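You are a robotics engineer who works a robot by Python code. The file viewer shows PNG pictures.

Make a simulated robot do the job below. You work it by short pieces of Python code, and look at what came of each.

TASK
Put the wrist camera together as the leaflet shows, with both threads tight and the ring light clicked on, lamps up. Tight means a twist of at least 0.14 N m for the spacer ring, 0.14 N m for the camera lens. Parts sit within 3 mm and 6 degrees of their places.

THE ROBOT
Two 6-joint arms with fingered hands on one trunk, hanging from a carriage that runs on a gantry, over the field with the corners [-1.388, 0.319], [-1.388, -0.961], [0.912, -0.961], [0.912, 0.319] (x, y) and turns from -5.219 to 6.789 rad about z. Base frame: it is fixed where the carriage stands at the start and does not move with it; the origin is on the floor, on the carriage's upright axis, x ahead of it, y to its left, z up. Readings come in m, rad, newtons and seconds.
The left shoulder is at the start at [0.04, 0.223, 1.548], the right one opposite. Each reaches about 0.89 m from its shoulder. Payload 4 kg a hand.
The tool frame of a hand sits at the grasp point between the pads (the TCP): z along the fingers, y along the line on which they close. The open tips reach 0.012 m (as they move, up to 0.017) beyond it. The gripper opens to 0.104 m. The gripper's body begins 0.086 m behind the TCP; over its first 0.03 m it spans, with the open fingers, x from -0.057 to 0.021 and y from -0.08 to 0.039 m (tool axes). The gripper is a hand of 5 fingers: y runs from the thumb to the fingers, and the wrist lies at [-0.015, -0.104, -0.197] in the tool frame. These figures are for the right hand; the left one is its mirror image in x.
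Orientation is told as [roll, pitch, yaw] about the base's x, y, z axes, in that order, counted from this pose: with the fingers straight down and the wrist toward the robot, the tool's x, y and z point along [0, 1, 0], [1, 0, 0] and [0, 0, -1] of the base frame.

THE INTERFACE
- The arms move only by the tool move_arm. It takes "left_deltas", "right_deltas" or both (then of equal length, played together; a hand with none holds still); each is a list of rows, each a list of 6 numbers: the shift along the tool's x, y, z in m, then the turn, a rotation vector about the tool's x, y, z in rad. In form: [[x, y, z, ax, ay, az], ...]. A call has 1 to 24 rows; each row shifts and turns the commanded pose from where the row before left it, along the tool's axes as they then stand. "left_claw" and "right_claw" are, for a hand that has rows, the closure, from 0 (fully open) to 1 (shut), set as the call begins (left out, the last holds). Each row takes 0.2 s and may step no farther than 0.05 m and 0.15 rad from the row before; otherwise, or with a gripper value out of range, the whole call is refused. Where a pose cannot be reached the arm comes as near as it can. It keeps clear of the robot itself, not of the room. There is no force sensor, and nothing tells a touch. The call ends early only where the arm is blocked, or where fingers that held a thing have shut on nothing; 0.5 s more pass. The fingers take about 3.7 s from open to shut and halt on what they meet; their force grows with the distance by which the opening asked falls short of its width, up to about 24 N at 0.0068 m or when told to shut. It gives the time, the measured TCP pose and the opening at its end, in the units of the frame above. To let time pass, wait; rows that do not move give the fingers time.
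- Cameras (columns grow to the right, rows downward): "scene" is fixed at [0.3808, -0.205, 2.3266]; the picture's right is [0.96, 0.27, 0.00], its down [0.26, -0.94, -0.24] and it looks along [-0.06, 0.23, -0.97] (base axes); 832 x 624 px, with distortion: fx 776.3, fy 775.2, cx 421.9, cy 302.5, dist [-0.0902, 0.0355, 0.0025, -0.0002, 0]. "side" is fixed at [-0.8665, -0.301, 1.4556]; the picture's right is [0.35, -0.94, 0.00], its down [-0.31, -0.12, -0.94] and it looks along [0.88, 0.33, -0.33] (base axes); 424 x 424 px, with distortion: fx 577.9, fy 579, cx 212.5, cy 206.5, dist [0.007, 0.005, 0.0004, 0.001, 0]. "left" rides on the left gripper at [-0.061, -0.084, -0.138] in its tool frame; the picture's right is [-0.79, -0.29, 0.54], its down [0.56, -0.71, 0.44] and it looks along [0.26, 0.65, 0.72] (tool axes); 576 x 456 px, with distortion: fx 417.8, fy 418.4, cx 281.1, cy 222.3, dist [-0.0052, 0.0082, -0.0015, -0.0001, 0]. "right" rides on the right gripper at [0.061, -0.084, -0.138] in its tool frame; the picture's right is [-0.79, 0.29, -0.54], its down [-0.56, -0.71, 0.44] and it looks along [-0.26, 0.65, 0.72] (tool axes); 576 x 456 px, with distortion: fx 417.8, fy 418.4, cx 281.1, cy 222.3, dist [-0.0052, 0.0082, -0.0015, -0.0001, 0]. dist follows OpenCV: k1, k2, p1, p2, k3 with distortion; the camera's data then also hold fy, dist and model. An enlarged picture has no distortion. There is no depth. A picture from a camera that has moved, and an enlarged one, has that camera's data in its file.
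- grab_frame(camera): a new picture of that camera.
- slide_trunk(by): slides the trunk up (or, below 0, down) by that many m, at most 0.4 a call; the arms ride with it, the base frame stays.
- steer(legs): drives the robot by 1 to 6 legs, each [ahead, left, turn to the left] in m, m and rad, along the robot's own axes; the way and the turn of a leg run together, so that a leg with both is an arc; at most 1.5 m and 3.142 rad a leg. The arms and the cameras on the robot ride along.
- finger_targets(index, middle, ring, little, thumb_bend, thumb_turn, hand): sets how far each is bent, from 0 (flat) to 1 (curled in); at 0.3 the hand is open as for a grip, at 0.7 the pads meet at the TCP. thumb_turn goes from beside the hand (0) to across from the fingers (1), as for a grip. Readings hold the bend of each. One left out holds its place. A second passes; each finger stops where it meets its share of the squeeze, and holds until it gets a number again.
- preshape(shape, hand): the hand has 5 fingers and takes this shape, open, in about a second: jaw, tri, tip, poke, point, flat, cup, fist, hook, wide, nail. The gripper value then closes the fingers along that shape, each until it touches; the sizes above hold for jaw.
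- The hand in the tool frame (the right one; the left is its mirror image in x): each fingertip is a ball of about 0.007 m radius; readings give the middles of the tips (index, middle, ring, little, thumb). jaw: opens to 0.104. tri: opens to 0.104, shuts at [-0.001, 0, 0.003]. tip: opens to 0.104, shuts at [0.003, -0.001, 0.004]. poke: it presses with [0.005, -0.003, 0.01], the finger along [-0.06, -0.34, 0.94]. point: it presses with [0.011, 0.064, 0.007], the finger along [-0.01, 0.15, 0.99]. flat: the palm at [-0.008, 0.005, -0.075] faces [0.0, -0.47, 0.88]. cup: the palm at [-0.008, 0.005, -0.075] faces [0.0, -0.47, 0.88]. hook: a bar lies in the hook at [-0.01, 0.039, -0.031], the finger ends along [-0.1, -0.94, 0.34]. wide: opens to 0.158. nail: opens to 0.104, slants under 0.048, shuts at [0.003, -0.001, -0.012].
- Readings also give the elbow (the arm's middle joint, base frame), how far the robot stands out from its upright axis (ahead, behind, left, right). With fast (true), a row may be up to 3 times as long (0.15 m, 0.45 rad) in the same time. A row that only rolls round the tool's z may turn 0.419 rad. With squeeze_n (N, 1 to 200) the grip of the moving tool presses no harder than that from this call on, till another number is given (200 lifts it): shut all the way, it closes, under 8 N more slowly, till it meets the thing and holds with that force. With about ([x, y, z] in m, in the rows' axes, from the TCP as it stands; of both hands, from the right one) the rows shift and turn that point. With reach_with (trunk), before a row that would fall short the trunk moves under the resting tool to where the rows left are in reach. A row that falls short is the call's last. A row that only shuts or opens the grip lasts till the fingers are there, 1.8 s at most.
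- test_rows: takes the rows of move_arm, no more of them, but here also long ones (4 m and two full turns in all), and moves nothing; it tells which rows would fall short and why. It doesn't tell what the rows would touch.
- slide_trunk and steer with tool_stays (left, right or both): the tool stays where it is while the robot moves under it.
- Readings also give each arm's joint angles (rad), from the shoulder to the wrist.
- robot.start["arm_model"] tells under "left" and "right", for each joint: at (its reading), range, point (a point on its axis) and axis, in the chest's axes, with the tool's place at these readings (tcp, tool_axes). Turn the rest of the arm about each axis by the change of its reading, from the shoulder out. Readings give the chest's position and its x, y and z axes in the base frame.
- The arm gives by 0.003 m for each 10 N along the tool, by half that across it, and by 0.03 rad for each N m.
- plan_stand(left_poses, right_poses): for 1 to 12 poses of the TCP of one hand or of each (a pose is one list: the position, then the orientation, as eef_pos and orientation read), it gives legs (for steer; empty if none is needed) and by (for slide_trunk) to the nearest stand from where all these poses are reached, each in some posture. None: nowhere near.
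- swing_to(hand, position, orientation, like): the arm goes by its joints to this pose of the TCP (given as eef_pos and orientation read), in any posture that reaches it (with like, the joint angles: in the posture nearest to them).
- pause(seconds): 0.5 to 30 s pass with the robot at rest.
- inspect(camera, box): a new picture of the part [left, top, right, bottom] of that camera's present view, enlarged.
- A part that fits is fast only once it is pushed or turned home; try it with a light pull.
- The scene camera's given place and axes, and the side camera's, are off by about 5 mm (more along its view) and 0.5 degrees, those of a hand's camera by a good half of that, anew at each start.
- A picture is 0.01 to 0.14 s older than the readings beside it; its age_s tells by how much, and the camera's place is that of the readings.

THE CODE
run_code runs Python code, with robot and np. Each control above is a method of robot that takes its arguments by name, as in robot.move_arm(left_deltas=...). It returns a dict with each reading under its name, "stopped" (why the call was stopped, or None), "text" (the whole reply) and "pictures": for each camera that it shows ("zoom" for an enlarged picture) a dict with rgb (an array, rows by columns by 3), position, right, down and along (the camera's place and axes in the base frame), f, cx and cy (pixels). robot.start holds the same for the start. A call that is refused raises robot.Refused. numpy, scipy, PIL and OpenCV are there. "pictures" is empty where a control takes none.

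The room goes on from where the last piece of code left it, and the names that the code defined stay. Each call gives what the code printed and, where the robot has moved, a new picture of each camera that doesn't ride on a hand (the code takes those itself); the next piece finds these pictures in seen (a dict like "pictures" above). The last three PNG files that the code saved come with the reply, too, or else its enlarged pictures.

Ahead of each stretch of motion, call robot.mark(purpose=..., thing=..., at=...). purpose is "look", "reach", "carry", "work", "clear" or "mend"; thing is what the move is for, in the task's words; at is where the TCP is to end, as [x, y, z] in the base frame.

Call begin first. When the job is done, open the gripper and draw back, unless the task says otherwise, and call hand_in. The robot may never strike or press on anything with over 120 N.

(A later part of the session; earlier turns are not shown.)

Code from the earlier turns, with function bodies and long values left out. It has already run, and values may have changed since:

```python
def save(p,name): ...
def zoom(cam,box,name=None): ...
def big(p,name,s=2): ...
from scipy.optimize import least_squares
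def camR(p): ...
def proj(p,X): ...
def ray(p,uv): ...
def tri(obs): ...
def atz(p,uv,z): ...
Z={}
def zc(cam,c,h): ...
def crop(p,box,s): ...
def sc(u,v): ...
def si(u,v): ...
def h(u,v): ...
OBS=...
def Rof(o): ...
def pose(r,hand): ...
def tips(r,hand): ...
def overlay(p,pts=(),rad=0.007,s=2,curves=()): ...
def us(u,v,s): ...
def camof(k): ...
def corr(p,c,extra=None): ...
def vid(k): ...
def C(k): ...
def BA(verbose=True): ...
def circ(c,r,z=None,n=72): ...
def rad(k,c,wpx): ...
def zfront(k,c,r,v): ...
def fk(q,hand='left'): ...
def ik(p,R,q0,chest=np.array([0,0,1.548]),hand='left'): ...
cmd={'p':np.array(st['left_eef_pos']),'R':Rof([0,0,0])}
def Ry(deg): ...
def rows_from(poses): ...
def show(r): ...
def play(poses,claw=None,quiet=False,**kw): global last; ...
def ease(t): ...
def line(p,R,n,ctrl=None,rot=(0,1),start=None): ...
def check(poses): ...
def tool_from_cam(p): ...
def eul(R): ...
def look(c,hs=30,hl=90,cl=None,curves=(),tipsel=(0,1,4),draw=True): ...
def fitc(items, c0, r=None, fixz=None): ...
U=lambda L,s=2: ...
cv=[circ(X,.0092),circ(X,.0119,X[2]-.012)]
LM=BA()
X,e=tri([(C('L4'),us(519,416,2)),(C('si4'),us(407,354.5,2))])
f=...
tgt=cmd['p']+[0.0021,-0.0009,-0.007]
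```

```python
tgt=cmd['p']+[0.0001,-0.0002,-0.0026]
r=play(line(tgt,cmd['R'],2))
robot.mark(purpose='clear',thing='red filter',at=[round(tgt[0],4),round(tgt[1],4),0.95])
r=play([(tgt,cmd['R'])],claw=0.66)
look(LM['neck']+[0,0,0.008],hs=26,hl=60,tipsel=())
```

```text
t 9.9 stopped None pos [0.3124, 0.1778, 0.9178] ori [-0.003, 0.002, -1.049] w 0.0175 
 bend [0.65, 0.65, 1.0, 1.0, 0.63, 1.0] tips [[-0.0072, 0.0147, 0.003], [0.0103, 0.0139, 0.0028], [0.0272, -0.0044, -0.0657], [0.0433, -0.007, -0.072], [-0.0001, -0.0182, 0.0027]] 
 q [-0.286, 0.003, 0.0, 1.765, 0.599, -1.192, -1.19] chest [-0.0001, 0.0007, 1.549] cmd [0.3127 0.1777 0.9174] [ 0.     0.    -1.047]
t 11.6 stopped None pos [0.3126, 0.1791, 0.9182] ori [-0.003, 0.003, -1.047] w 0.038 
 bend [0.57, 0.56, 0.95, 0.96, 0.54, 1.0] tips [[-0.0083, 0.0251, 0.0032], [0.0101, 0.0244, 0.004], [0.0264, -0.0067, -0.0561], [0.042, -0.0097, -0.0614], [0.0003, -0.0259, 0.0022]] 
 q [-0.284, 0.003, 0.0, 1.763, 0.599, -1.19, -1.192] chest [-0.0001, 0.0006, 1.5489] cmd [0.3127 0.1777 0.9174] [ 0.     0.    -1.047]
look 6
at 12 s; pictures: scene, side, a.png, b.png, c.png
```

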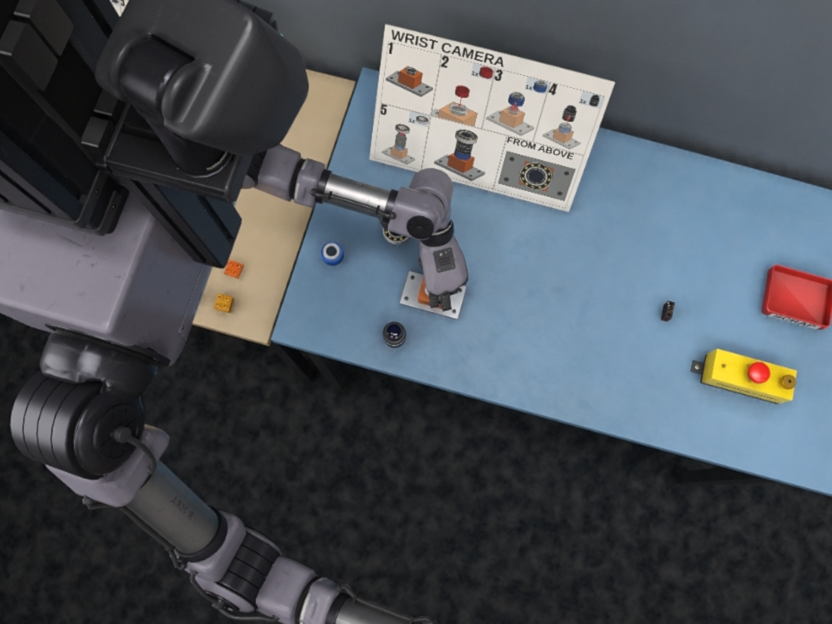

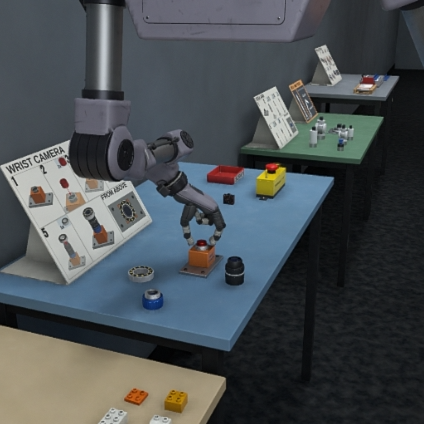

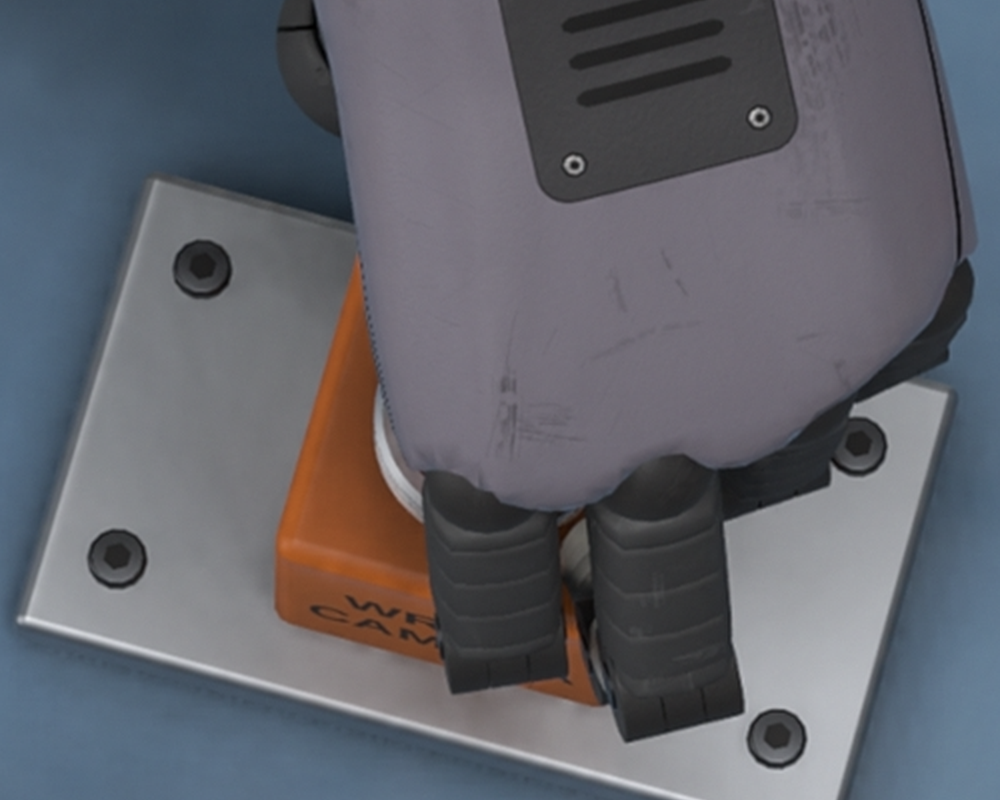

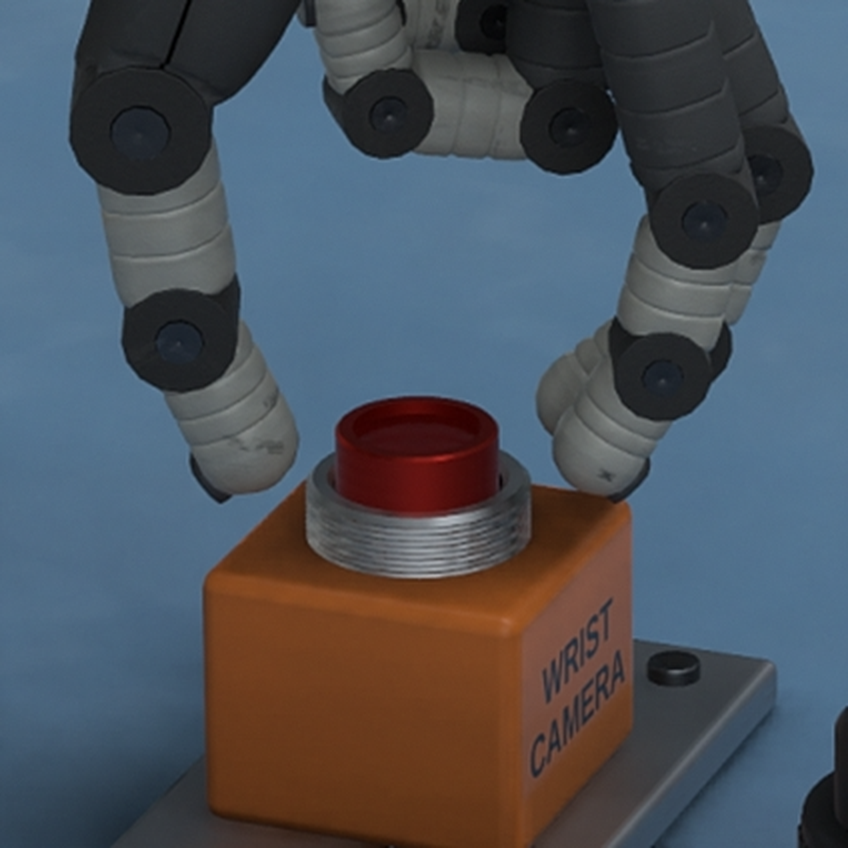

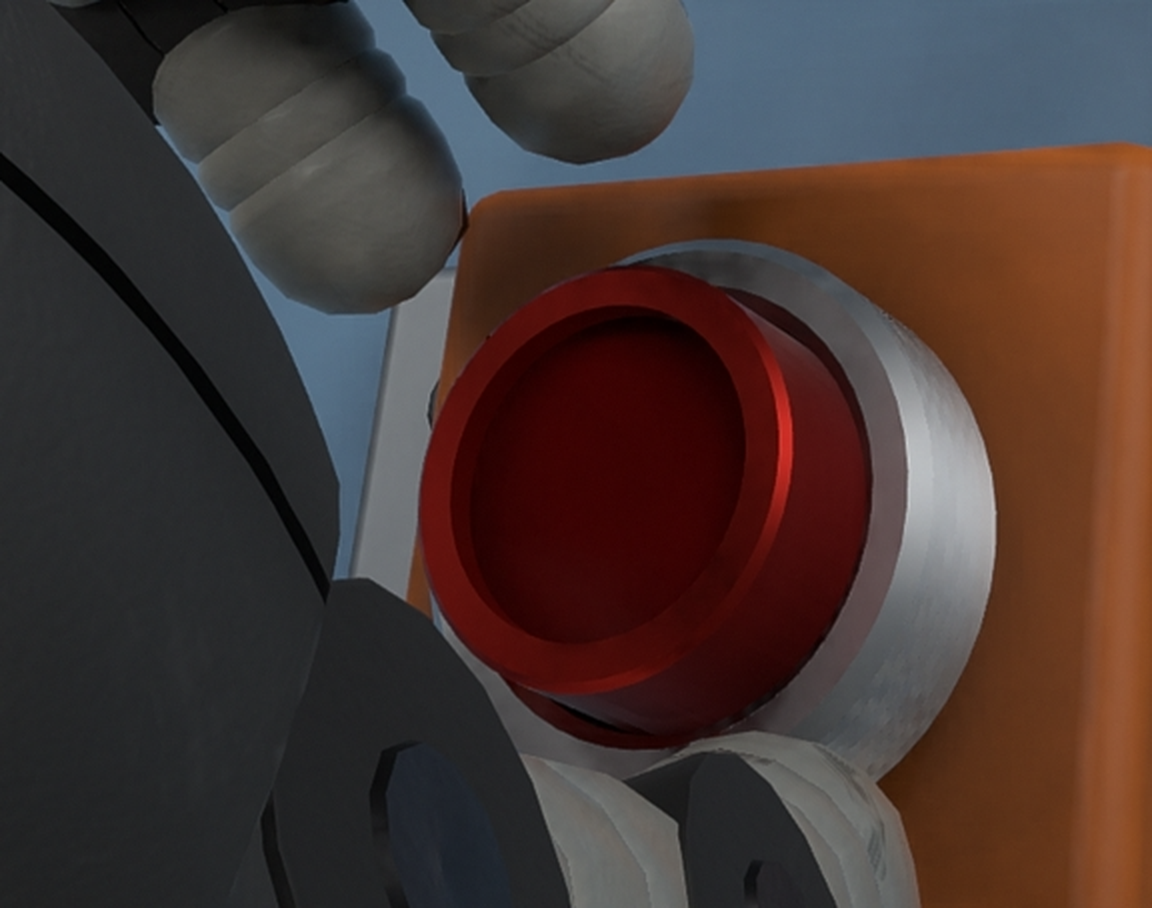

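```python
OFF=np.array([0.0015,-0.0008,0])
Rg=Ry(-30); g=np.array([LM['blue'][0],LM['blue'][1],0.867])+OFF-Rg@np.array([.001,0,0])
path=line(g+[0,0,0.035],Rg,10,ctrl=[cmd['p']+[0,0,0.07],g+[0.01,0,0.10]])
check(path)
print(ik(g,Rg,last['left_joint angles']))
robot.mark(purpose='reach',thing='spacer ring',at=g.round(4).tolist())
r=play(path,claw=0.42)
look(LM['blue'],hs=35,hl=110,curves=[circ(LM['blue'],.0165)])
```

```text
max step 0.0389 0.065
every row is in reach
left fingertips at the last pose, as now bent (base frame): [[0.118, 0.185, 0.898], [0.127, 0.2, 0.898], [0.107, 0.23, 0.958], [0.112, 0.245, 0.964], [0.077, 0.217, 0.9]]
(array([-0.8453366 , -0.00838639,  0.        ,  1.81417709,  0.68646328,
       -0.49241331, -1.06629263]), np.float64(7.651307333004522e-10))
t 14.1 stopped None pos [0.0979, 0.2049, 0.9015] ori [0.001, 0.003, -0.526] w 0.0581 
 bend [0.47, 0.47, 0.95, 0.96, 0.5, 1.0] tips [[-0.0091, 0.0372, 0.0037], [0.0103, 0.0375, 0.0041], [0.0264, -0.0067, -0.0561], [0.042, -0.0097, -0.0614], [0.0003, -0.0381, 0.0022]] 
 q [-0.918, -0.016, 0.0, 1.953, 0.609, -0.55, -0.99] chest [-0.0001, 0.0005, 1.5489] cmd [0.1003 0.2034 0.902 ] [ 0.     0.    -0.524]
look 7
at 14 s; pictures: scene, side, a.png, b.png, c.png
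```

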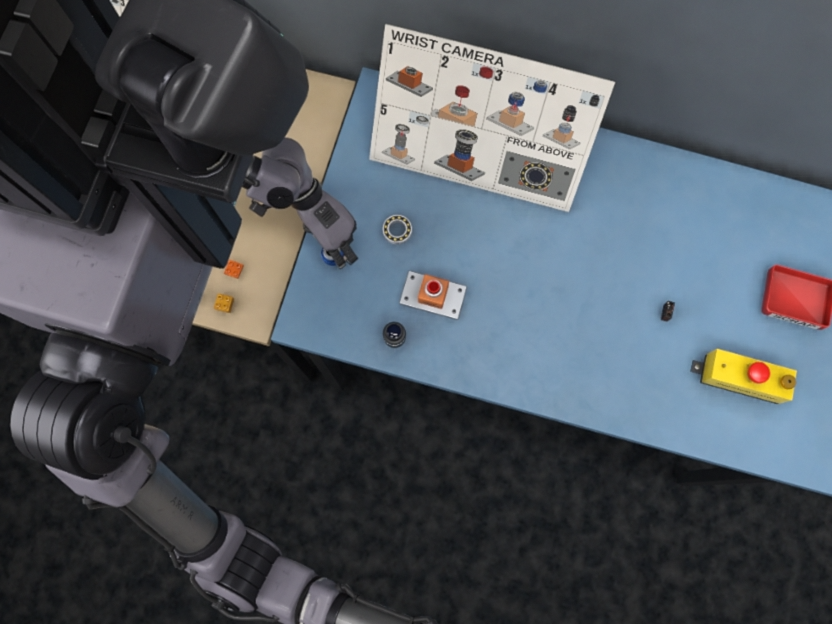

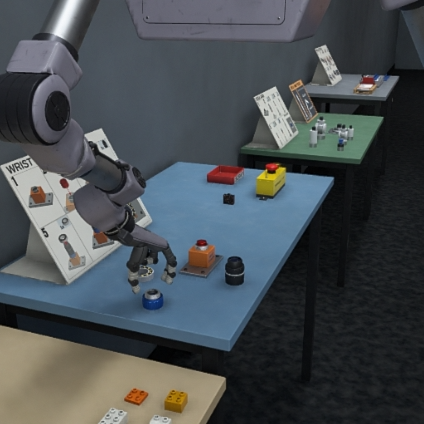

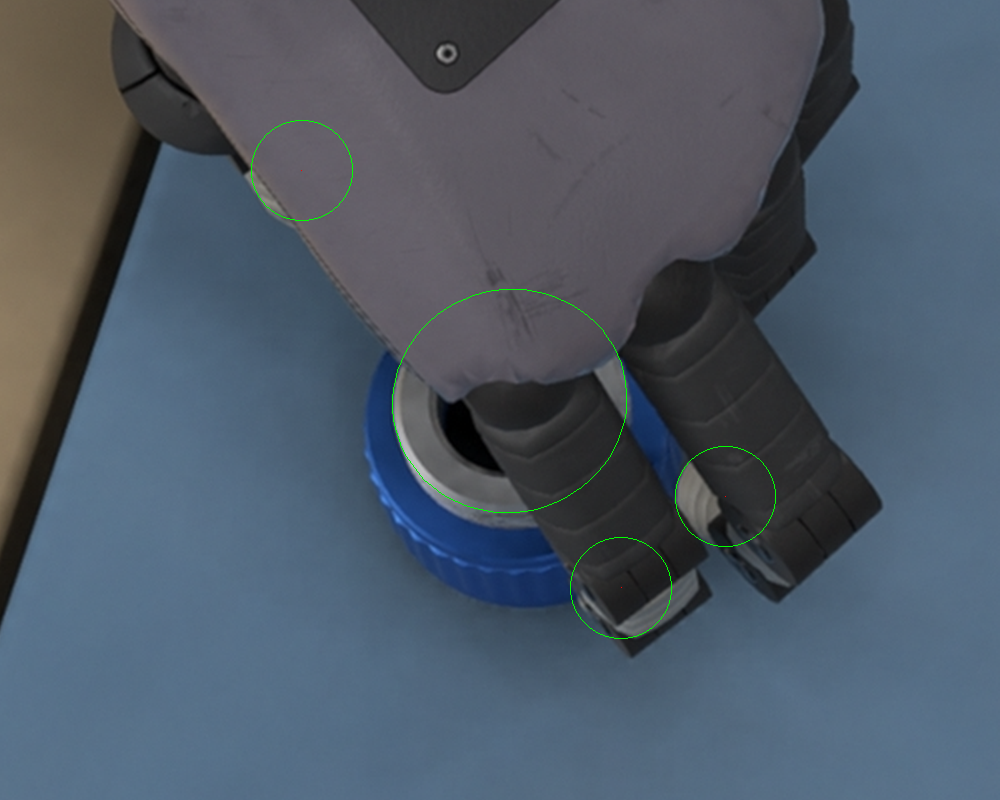

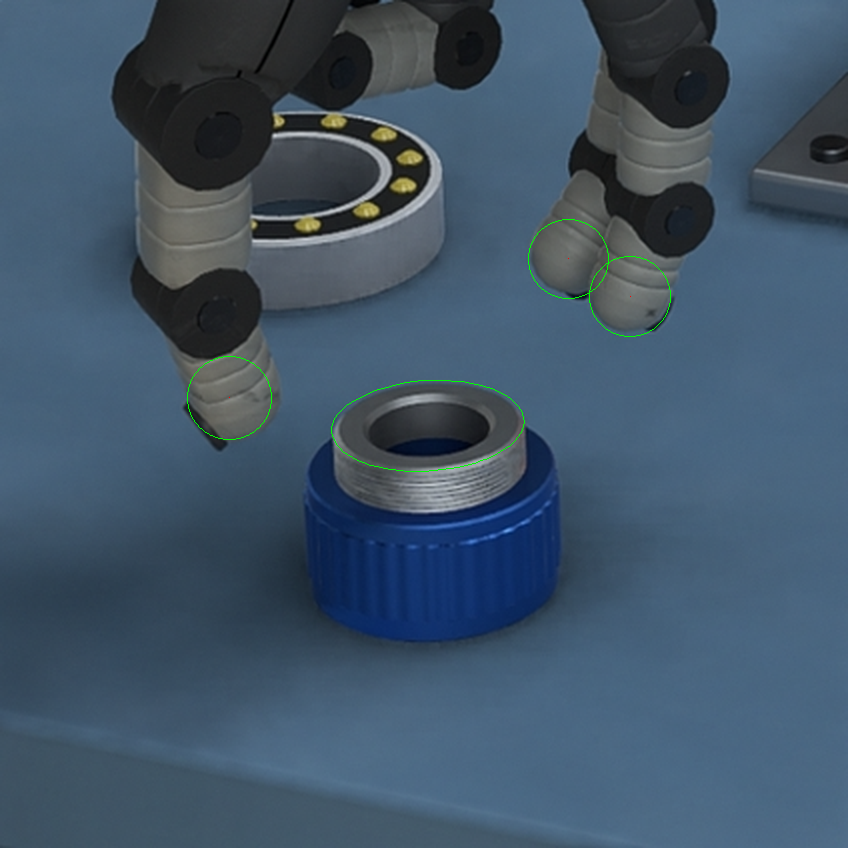

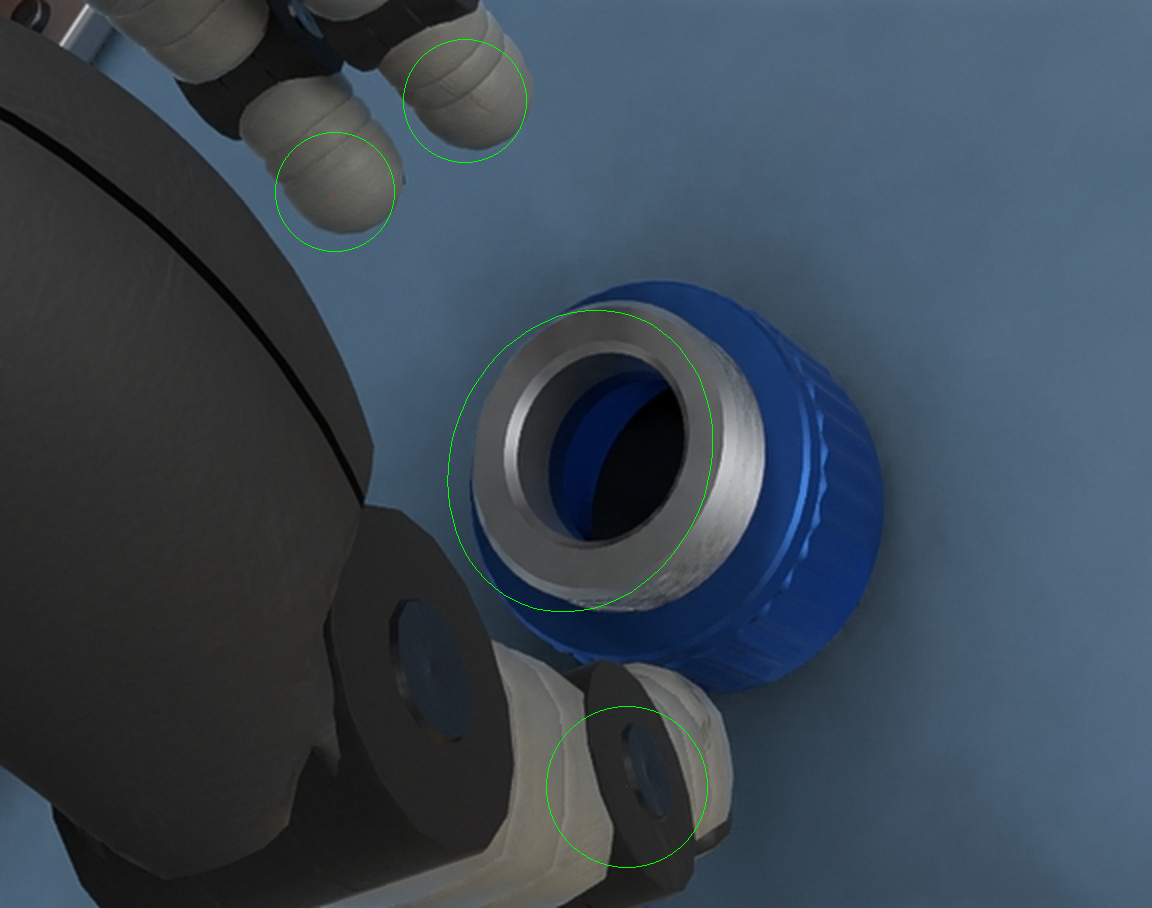

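```python
g=g+[0.0007,-0.0009,0]
r=play(line(g,Rg,4))
r=play([(g,Rg)],claw=1.0,squeeze_n=12)
look(LM['blue']-[0,0,.01],hs=35,hl=110,curves=[circ(LM['blue'],.0165)],tipsel=())
```

```text
t 15.3 stopped None pos [0.1011, 0.2015, 0.8687] ori [0.001, 0.003, -0.528] w 0.0581 
 bend [0.47, 0.47, 0.95, 0.96, 0.5, 1.0] tips [[-0.0091, 0.0372, 0.0037], [0.0103, 0.0375, 0.0041], [0.0264, -0.0067, -0.0561], [0.042, -0.0097, -0.0614], [0.0003, -0.0381, 0.0022]] 
 q [-0.846, -0.012, 0.0, 1.82, 0.675, -0.497, -1.061] chest [-0.0001, 0.0006, 1.5489] cmd [0.101  0.2025 0.867 ] [ 0.     0.    -0.524]
t 17.0 stopped None pos [0.1012, 0.2015, 0.8688] ori [0.001, 0.003, -0.528] w 0.0361 
 bend [0.57, 0.57, 0.98, 0.99, 0.55, 1.0] tips [[-0.0074, 0.0247, 0.0042], [0.0105, 0.025, 0.0041], [0.0262, -0.0075, -0.0593], [0.0417, -0.0093, -0.0662], [0.0005, -0.0271, 0.003]] 
 q [-0.848, -0.012, 0.0, 1.82, 0.675, -0.497, -1.061] chest [-0.0001, 0.0006, 1.5489] cmd [0.101  0.2025 0.867 ] [ 0.     0.    -0.524]
look 8
at 17 s; pictures: scene, side, a.png, b.png, c.png
```

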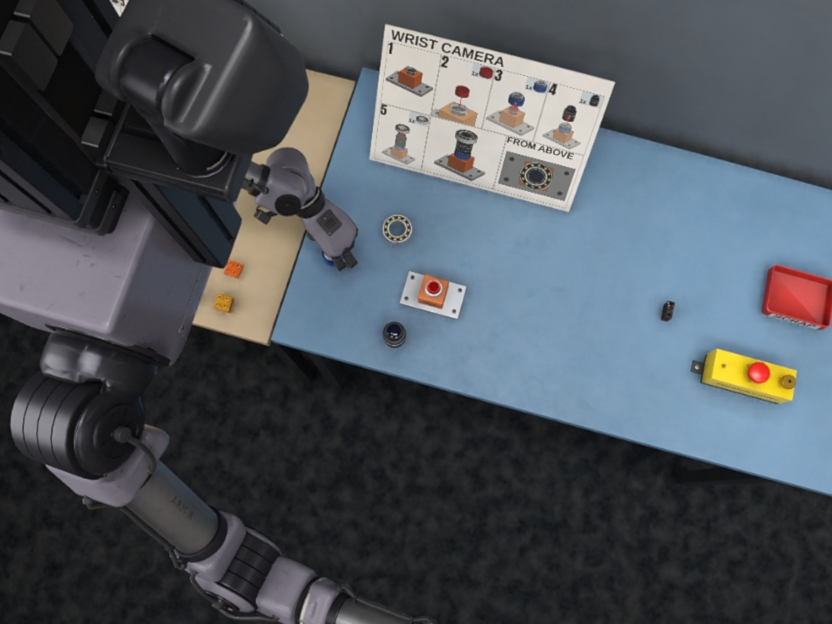

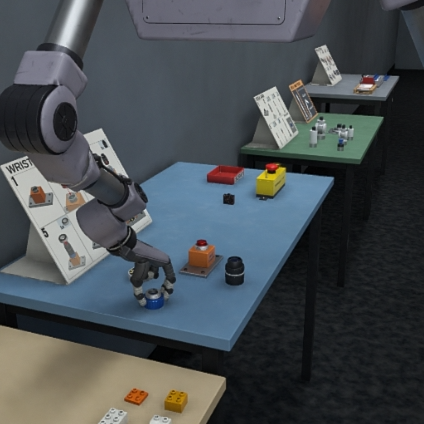

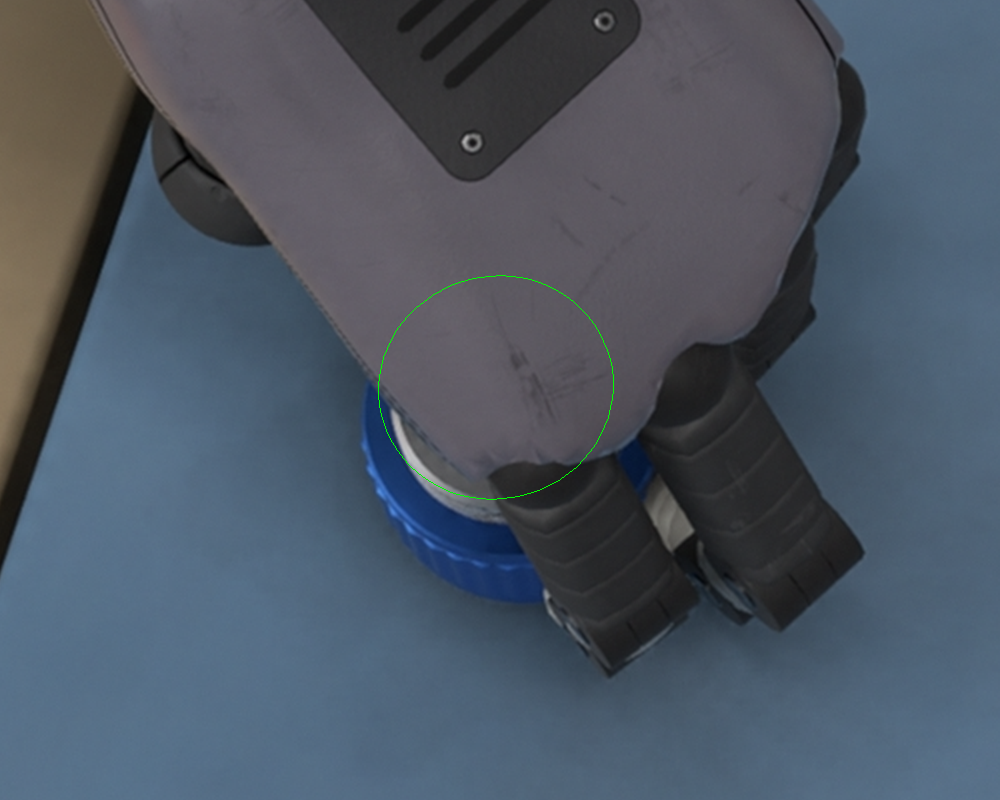

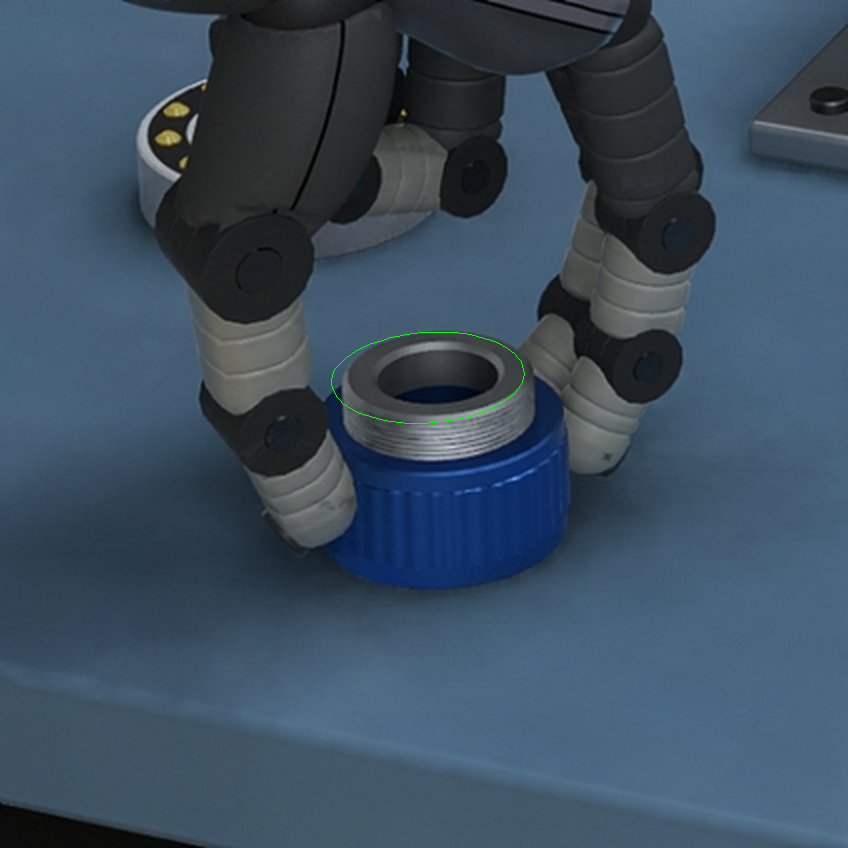

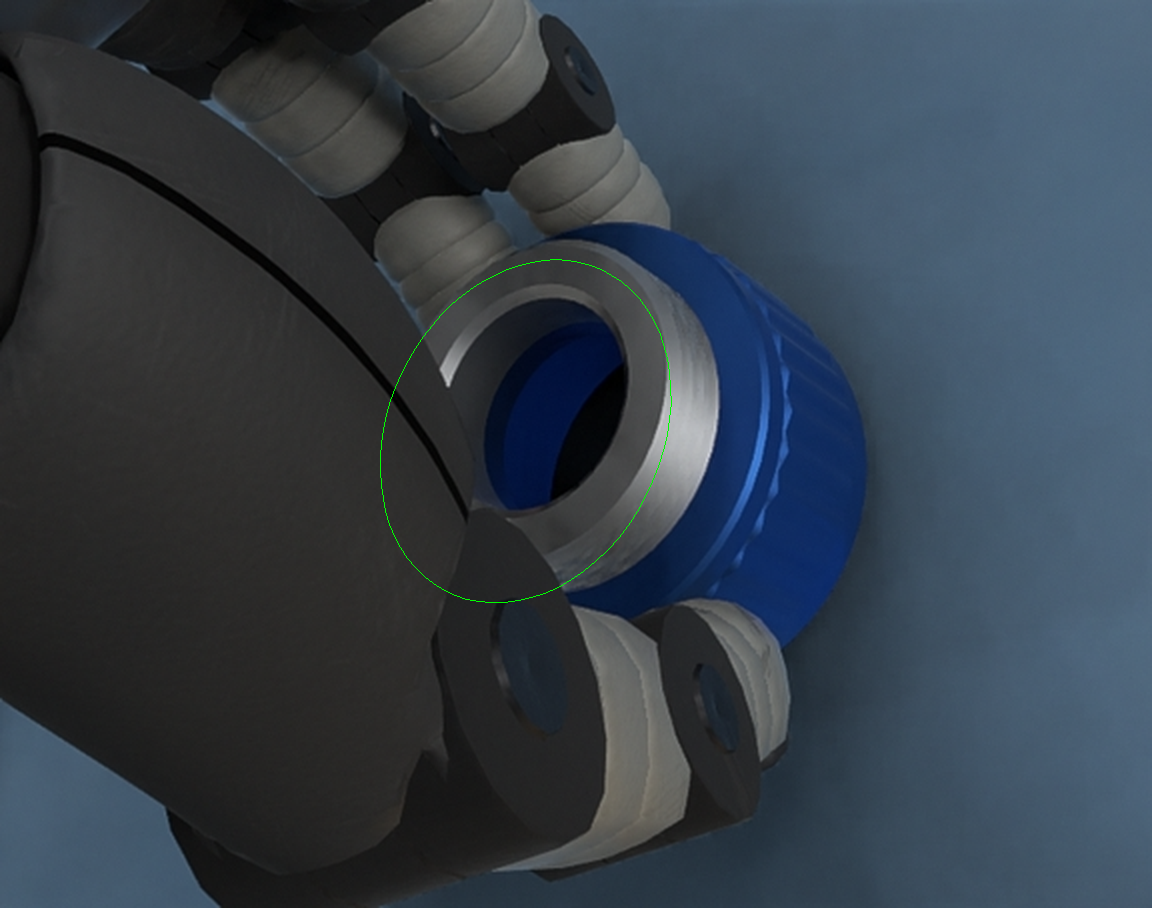

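```python
NECK=LM['neck'].copy()
Rg=Ry(15); tgt=np.array([NECK[0]+0.0003,NECK[1],0.9375])-Rg@np.array([.001,-0.0003,0])
path=line(tgt,Rg,12,ctrl=[cmd['p']+[0,0,0.09],tgt+[-0.02,0,0.05]],rot=(0.1,0.95))
check(path)
robot.mark(purpose='carry',thing='spacer ring',at=[round(tgt[0],4),round(tgt[1],4),0.921])
r=play(path)
look(NECK+[0,0,.018],hs=32,hl=110,curves=[circ(NECK,.0155)],tipsel=())
```

```text
max step 0.0324 0.096
left hand would fall short: row 5, 6, 7, 8, 9, 10, 11, 12 (row 5: the arm would meet the robot's body; short by 0.011 m and 0.035 rad; no clear posture reaches the last pose from here; it does with the tool turned by [0.122, 0.227, 0.0] rad about the base axes; with reach_with the robot looks for a place from which the rows are in reach)
left fingertips at the last pose, as now bent (base frame): 
t 18.5 stopped None pos [0.1551, 0.1968, 0.9377] ori [-0.002, 0.004, -0.298] w 0.0356 
 bend [0.57, 0.57, 1.0, 1.0, 0.56, 1.0] tips [[-0.0074, 0.0247, 0.0042], [0.0105, 0.0245, 0.0045], [0.0273, -0.0038, -0.0663], [0.043, -0.0073, -0.0711], [0.0005, -0.0271, 0.003]] 
 q [-0.864, -0.173, 0.0, 2.046, 0.281, -0.611, -0.648] chest [-0.0002, 0.0007, 1.5489] cmd [0.3123 0.1781 0.9375] [0.    0.    0.262]
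look 9
at 18 s; pictures: scene, side, a.png, b.png, c.png
```

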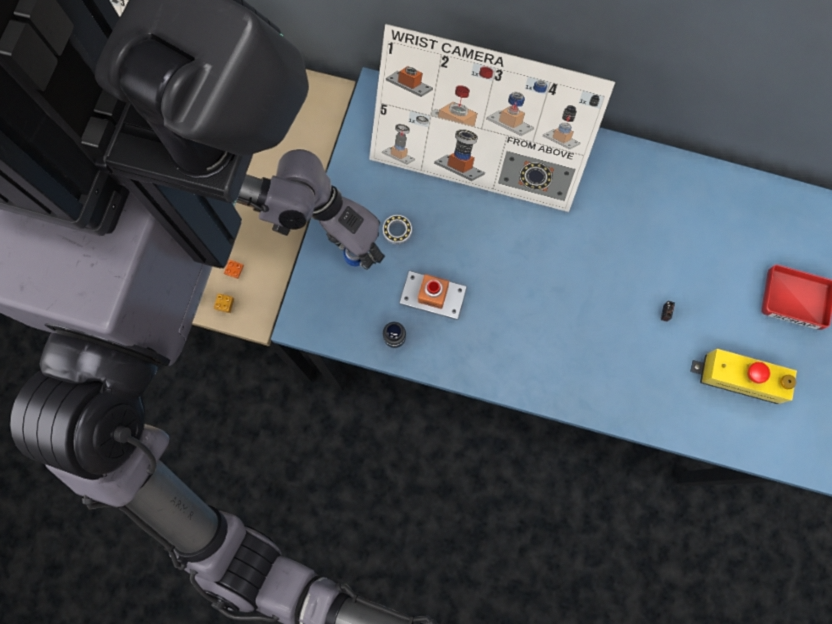

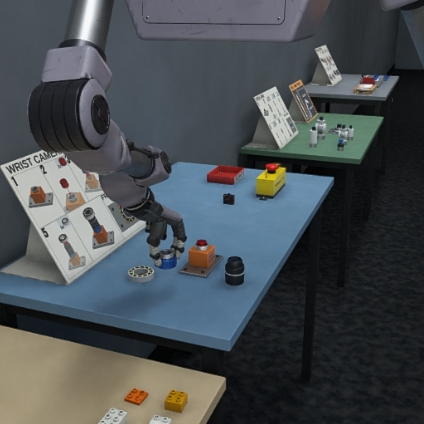

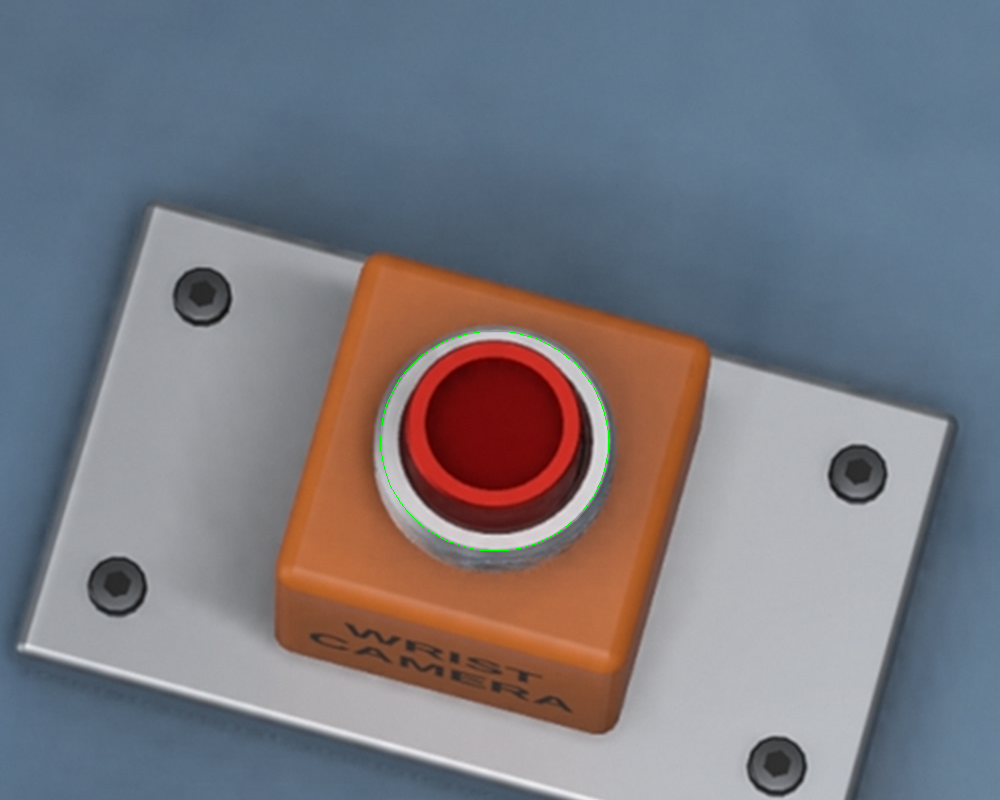

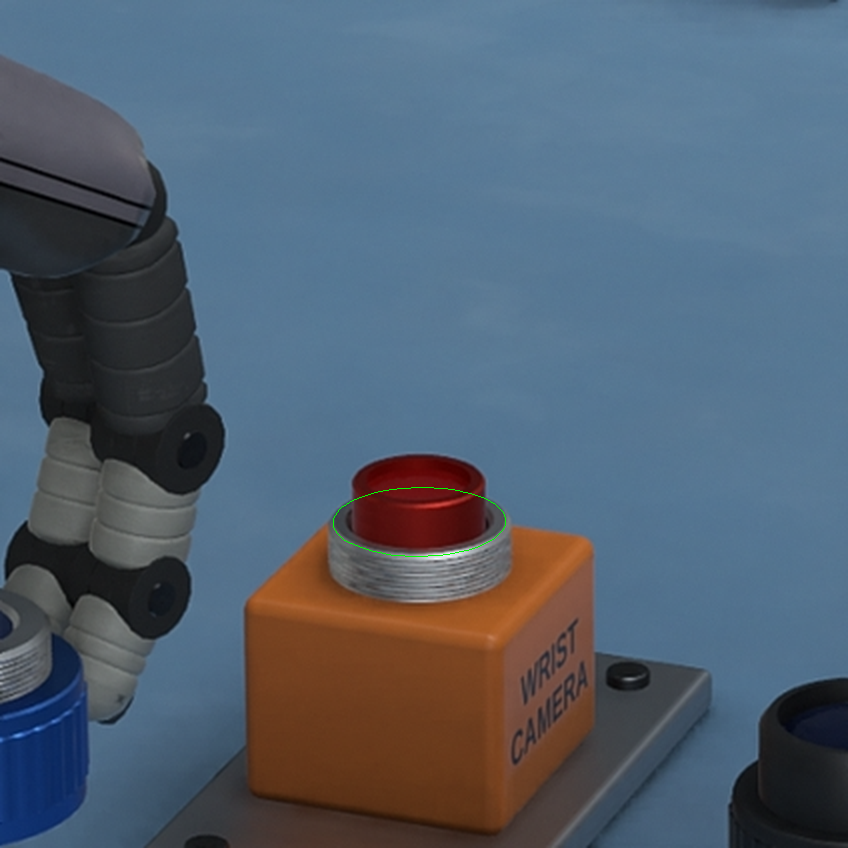

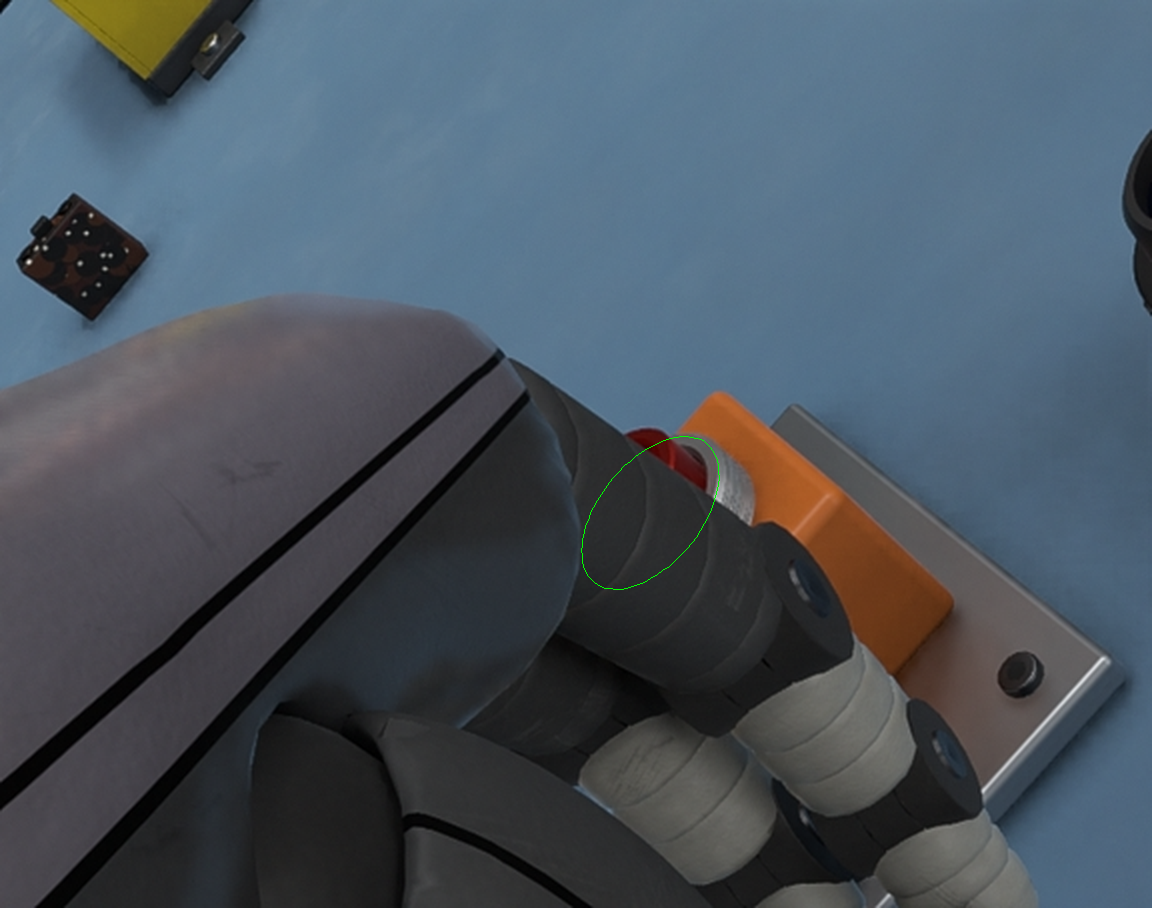

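```python
print(last['text'][:700])
print(robot.test_rows(left_deltas=[[0,0,0,0,0,0]])['text']); print(tips(last,'left').round(4))
pr=robot.grab_frame(camera='right')['pictures']['right']; print('far table edge',atz(pr,(527,0),.85),atz(pr,(555,135),.85))
for b in [(0,0),(0,-.10),(0,-.16),(0,-.2),(-.05,-.16),(-.05,-.2)]:
    ok=[];mn=9
    for sg in (1,-1):
        q=np.array(last['left_joint angles'])
        for y in range(0,221,10):
            yy=-40+sg*y
            q,e=ik(np.array([.312,.178,.93]),Ry(yy),q,chest=np.array([b[0],b[1],1.548]))
            if e>1e-4 or q[1]<-.15 or abs(q[5])>1.97 or abs(q[6])>2.95: break
            ok.append(yy); mn=min(mn,abs(q[5]))
    print(b,min(ok),max(ok),'min wrist bend',round(mn,2))
```

```text
time_s: 18.5
left_eef_pos: [0.1551, 0.1968, 0.9377]
left_orientation: [-0.002, 0.004, -0.298]
left_grip_width: 0.0356
left_shape: tri
left_bend: [0.57, 0.57, 1.0, 1.0, 0.56, 1.0]
left_fingertips: [[-0.0074, 0.0247, 0.0042], [0.0105, 0.0245, 0.0045], [0.0273, -0.0038, -0.0663], [0.043, -0.0073, -0.0711], [0.0005, -0.0271, 0.003]]
left_joint angles: [-0.864, -0.173, 0.0, 2.046, 0.281, -0.611, -0.648]
left_elbow: [-0.1992, 0.1646, 1.3023]
left hand out of reach, approached as far as the arm can: row 5 (row 5: the arm would meet the robot's body; short by 0.015 m and 0.052 rad)
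right_eef_pos: [0.5915, -0.4232, 1.1173]
right_orientation: [0.002, -0.001, -0.001]
right_grip_width: 0.1039
right_shap
every row is in reach
left fingertips at the last pose, as now bent (base frame): [[0.176, 0.182, 0.934], [0.181, 0.199, 0.934], [0.159, 0.223, 1.004], [0.161, 0.24, 1.009], [0.13, 0.204, 0.935]]
[[0.1765 0.1825 0.9334]
 [0.1816 0.1996 0.9331]
 [0.1598 0.2241 1.004 ]
 [0.1611 0.2401 1.0087]
 [0.1293 0.2052 0.9348]]
far table edge [ 3.36672612 -1.38749086  0.85      ] [ 1.97311203 -1.346851    0.85      ]
(0, 0) -140 -30 min wrist bend 0.91
(0, -0.1) -130 30 min wrist bend 0.68
(0, -0.16) -140 160 min wrist bend 0.66
(0, -0.2) -140 160 min wrist bend 0.61
(-0.05, -0.16) -150 170 min wrist bend 0.71
(-0.05, -0.2) -160 170 min wrist bend 0.68
at 18 s; pictures: scene, side
```

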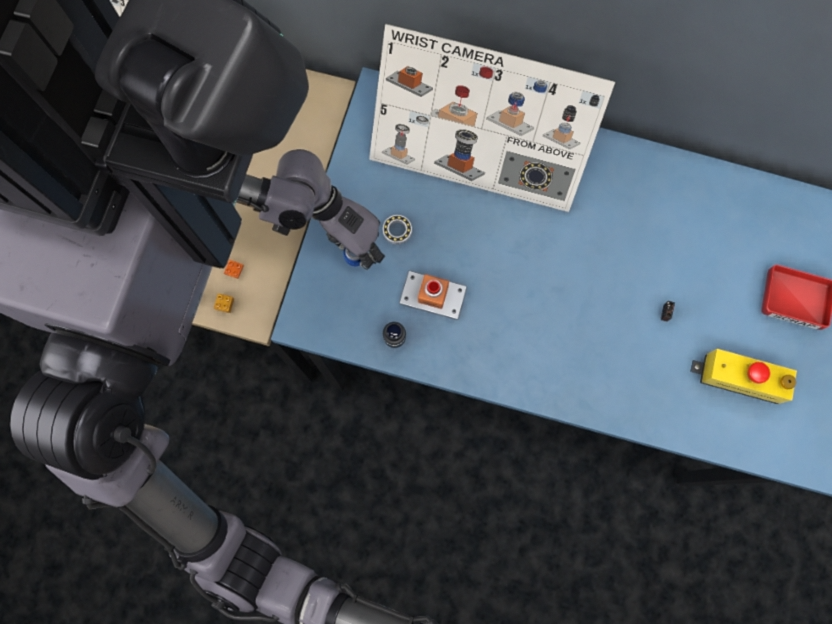

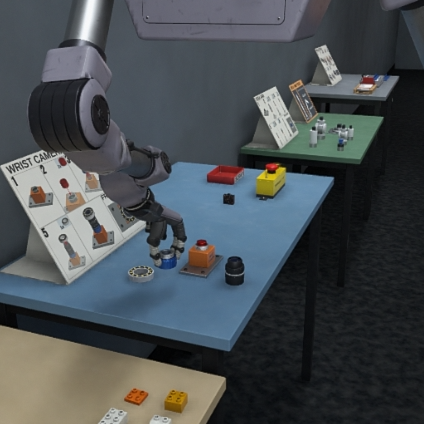

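```python
robot.mark(purpose='carry',thing='spacer ring',at=[0.312,0.179,0.921])
r=robot.steer(legs=[[-0.03,-0.19,0]],tool_stays='left'); last=r
def resync(r):
    cmd['p'],cmd['R']=pose(r,'left')
resync(r); show(r); print(r['robot x, y, heading'])
print(robot.test_rows(left_deltas=[[0,0,0,0,0,0]])['text']); print(tips(last,'left').round(4))
for row in ([0.3,0,0,0,0,0],[0,0.3,0,0,0,0],[0,0,-0.3,0,0,0]):
    print(robot.test_rows(left_deltas=[row])['text']); print((tips(last,'left')+cmd['R']@np.array(row[:3])).round(4).tolist())
```

```text
t 23.0 stopped None pos [0.1543, 0.1921, 0.9378] ori [0.002, -0.002, -0.295] w 0.0361 
 bend [0.57, 0.57, 1.0, 1.0, 0.56, 1.0] tips [[-0.0074, 0.0247, 0.0042], [0.0105, 0.0245, 0.0045], [0.0273, -0.0038, -0.0663], [0.043, -0.0073, -0.0711], [-0.0012, -0.0277, 0.0026]] 
 q [-0.855, 0.559, 0.0, 1.894, 0.592, -0.36, -0.234] chest [-0.0302, -0.1952, 1.5487] cmd [0.1543 0.1921 0.9378] [ 0.002 -0.002 -0.295]
[-0.0301, -0.1972, 0.005]
every row is in reach
left fingertips at the last pose, as now bent (base frame): [[0.175, 0.177, 0.934], [0.18, 0.194, 0.934], [0.158, 0.218, 1.004], [0.16, 0.234, 1.009], [0.128, 0.198, 0.935]]
[[0.1758 0.1778 0.9336]
 [0.1808 0.195  0.9334]
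 [0.1584 0.2192 1.0041]
 [0.1596 0.2353 1.009 ]
 [0.1275 0.199  0.9351]]
every row is in reach
left fingertips at the last pose, as now bent (base frame): [[0.262, 0.464, 0.934], [0.267, 0.481, 0.934], [0.245, 0.505, 1.004], [0.247, 0.521, 1.009], [0.215, 0.485, 0.935]]
[[0.263, 0.4649, 0.9342], [0.268, 0.4821, 0.934], [0.2457, 0.5063, 1.0047], [0.2469, 0.5223, 1.0096], [0.2147, 0.486, 0.9357]]
every row is in reach
left fingertips at the last pose, as now bent (base frame): [[0.462, 0.089, 0.935], [0.467, 0.106, 0.935], [0.445, 0.131, 1.004], [0.447, 0.147, 1.01], [0.415, 0.111, 0.935]]
[[0.4628, 0.0906, 0.9342], [0.4678, 0.1078, 0.934], [0.4455, 0.132, 1.0047], [0.4467, 0.148, 1.0096], [0.4145, 0.1118, 0.9357]]
left hand would fall short: row 1 (row 1: joint 1 at its end (1 is at the shoulder); short by 0.206 m and 0.0 rad; the last pose is in reach with the trunk moved by -0.45 m; with reach_with the robot looks for a place from which the rows are in reach)
left fingertips at the last pose, as now bent (base frame): [[0.174, 0.177, 1.234], [0.179, 0.194, 1.234], [0.157, 0.218, 1.304], [0.159, 0.234, 1.309], [0.127, 0.198, 1.235]]
[[0.175, 0.1774, 1.2336], [0.1801, 0.1946, 1.2334], [0.1577, 0.2188, 1.3041], [0.1589, 0.2349, 1.309], [0.1267, 0.1986, 1.2351]]
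at 23 s; pictures: scene, side
```

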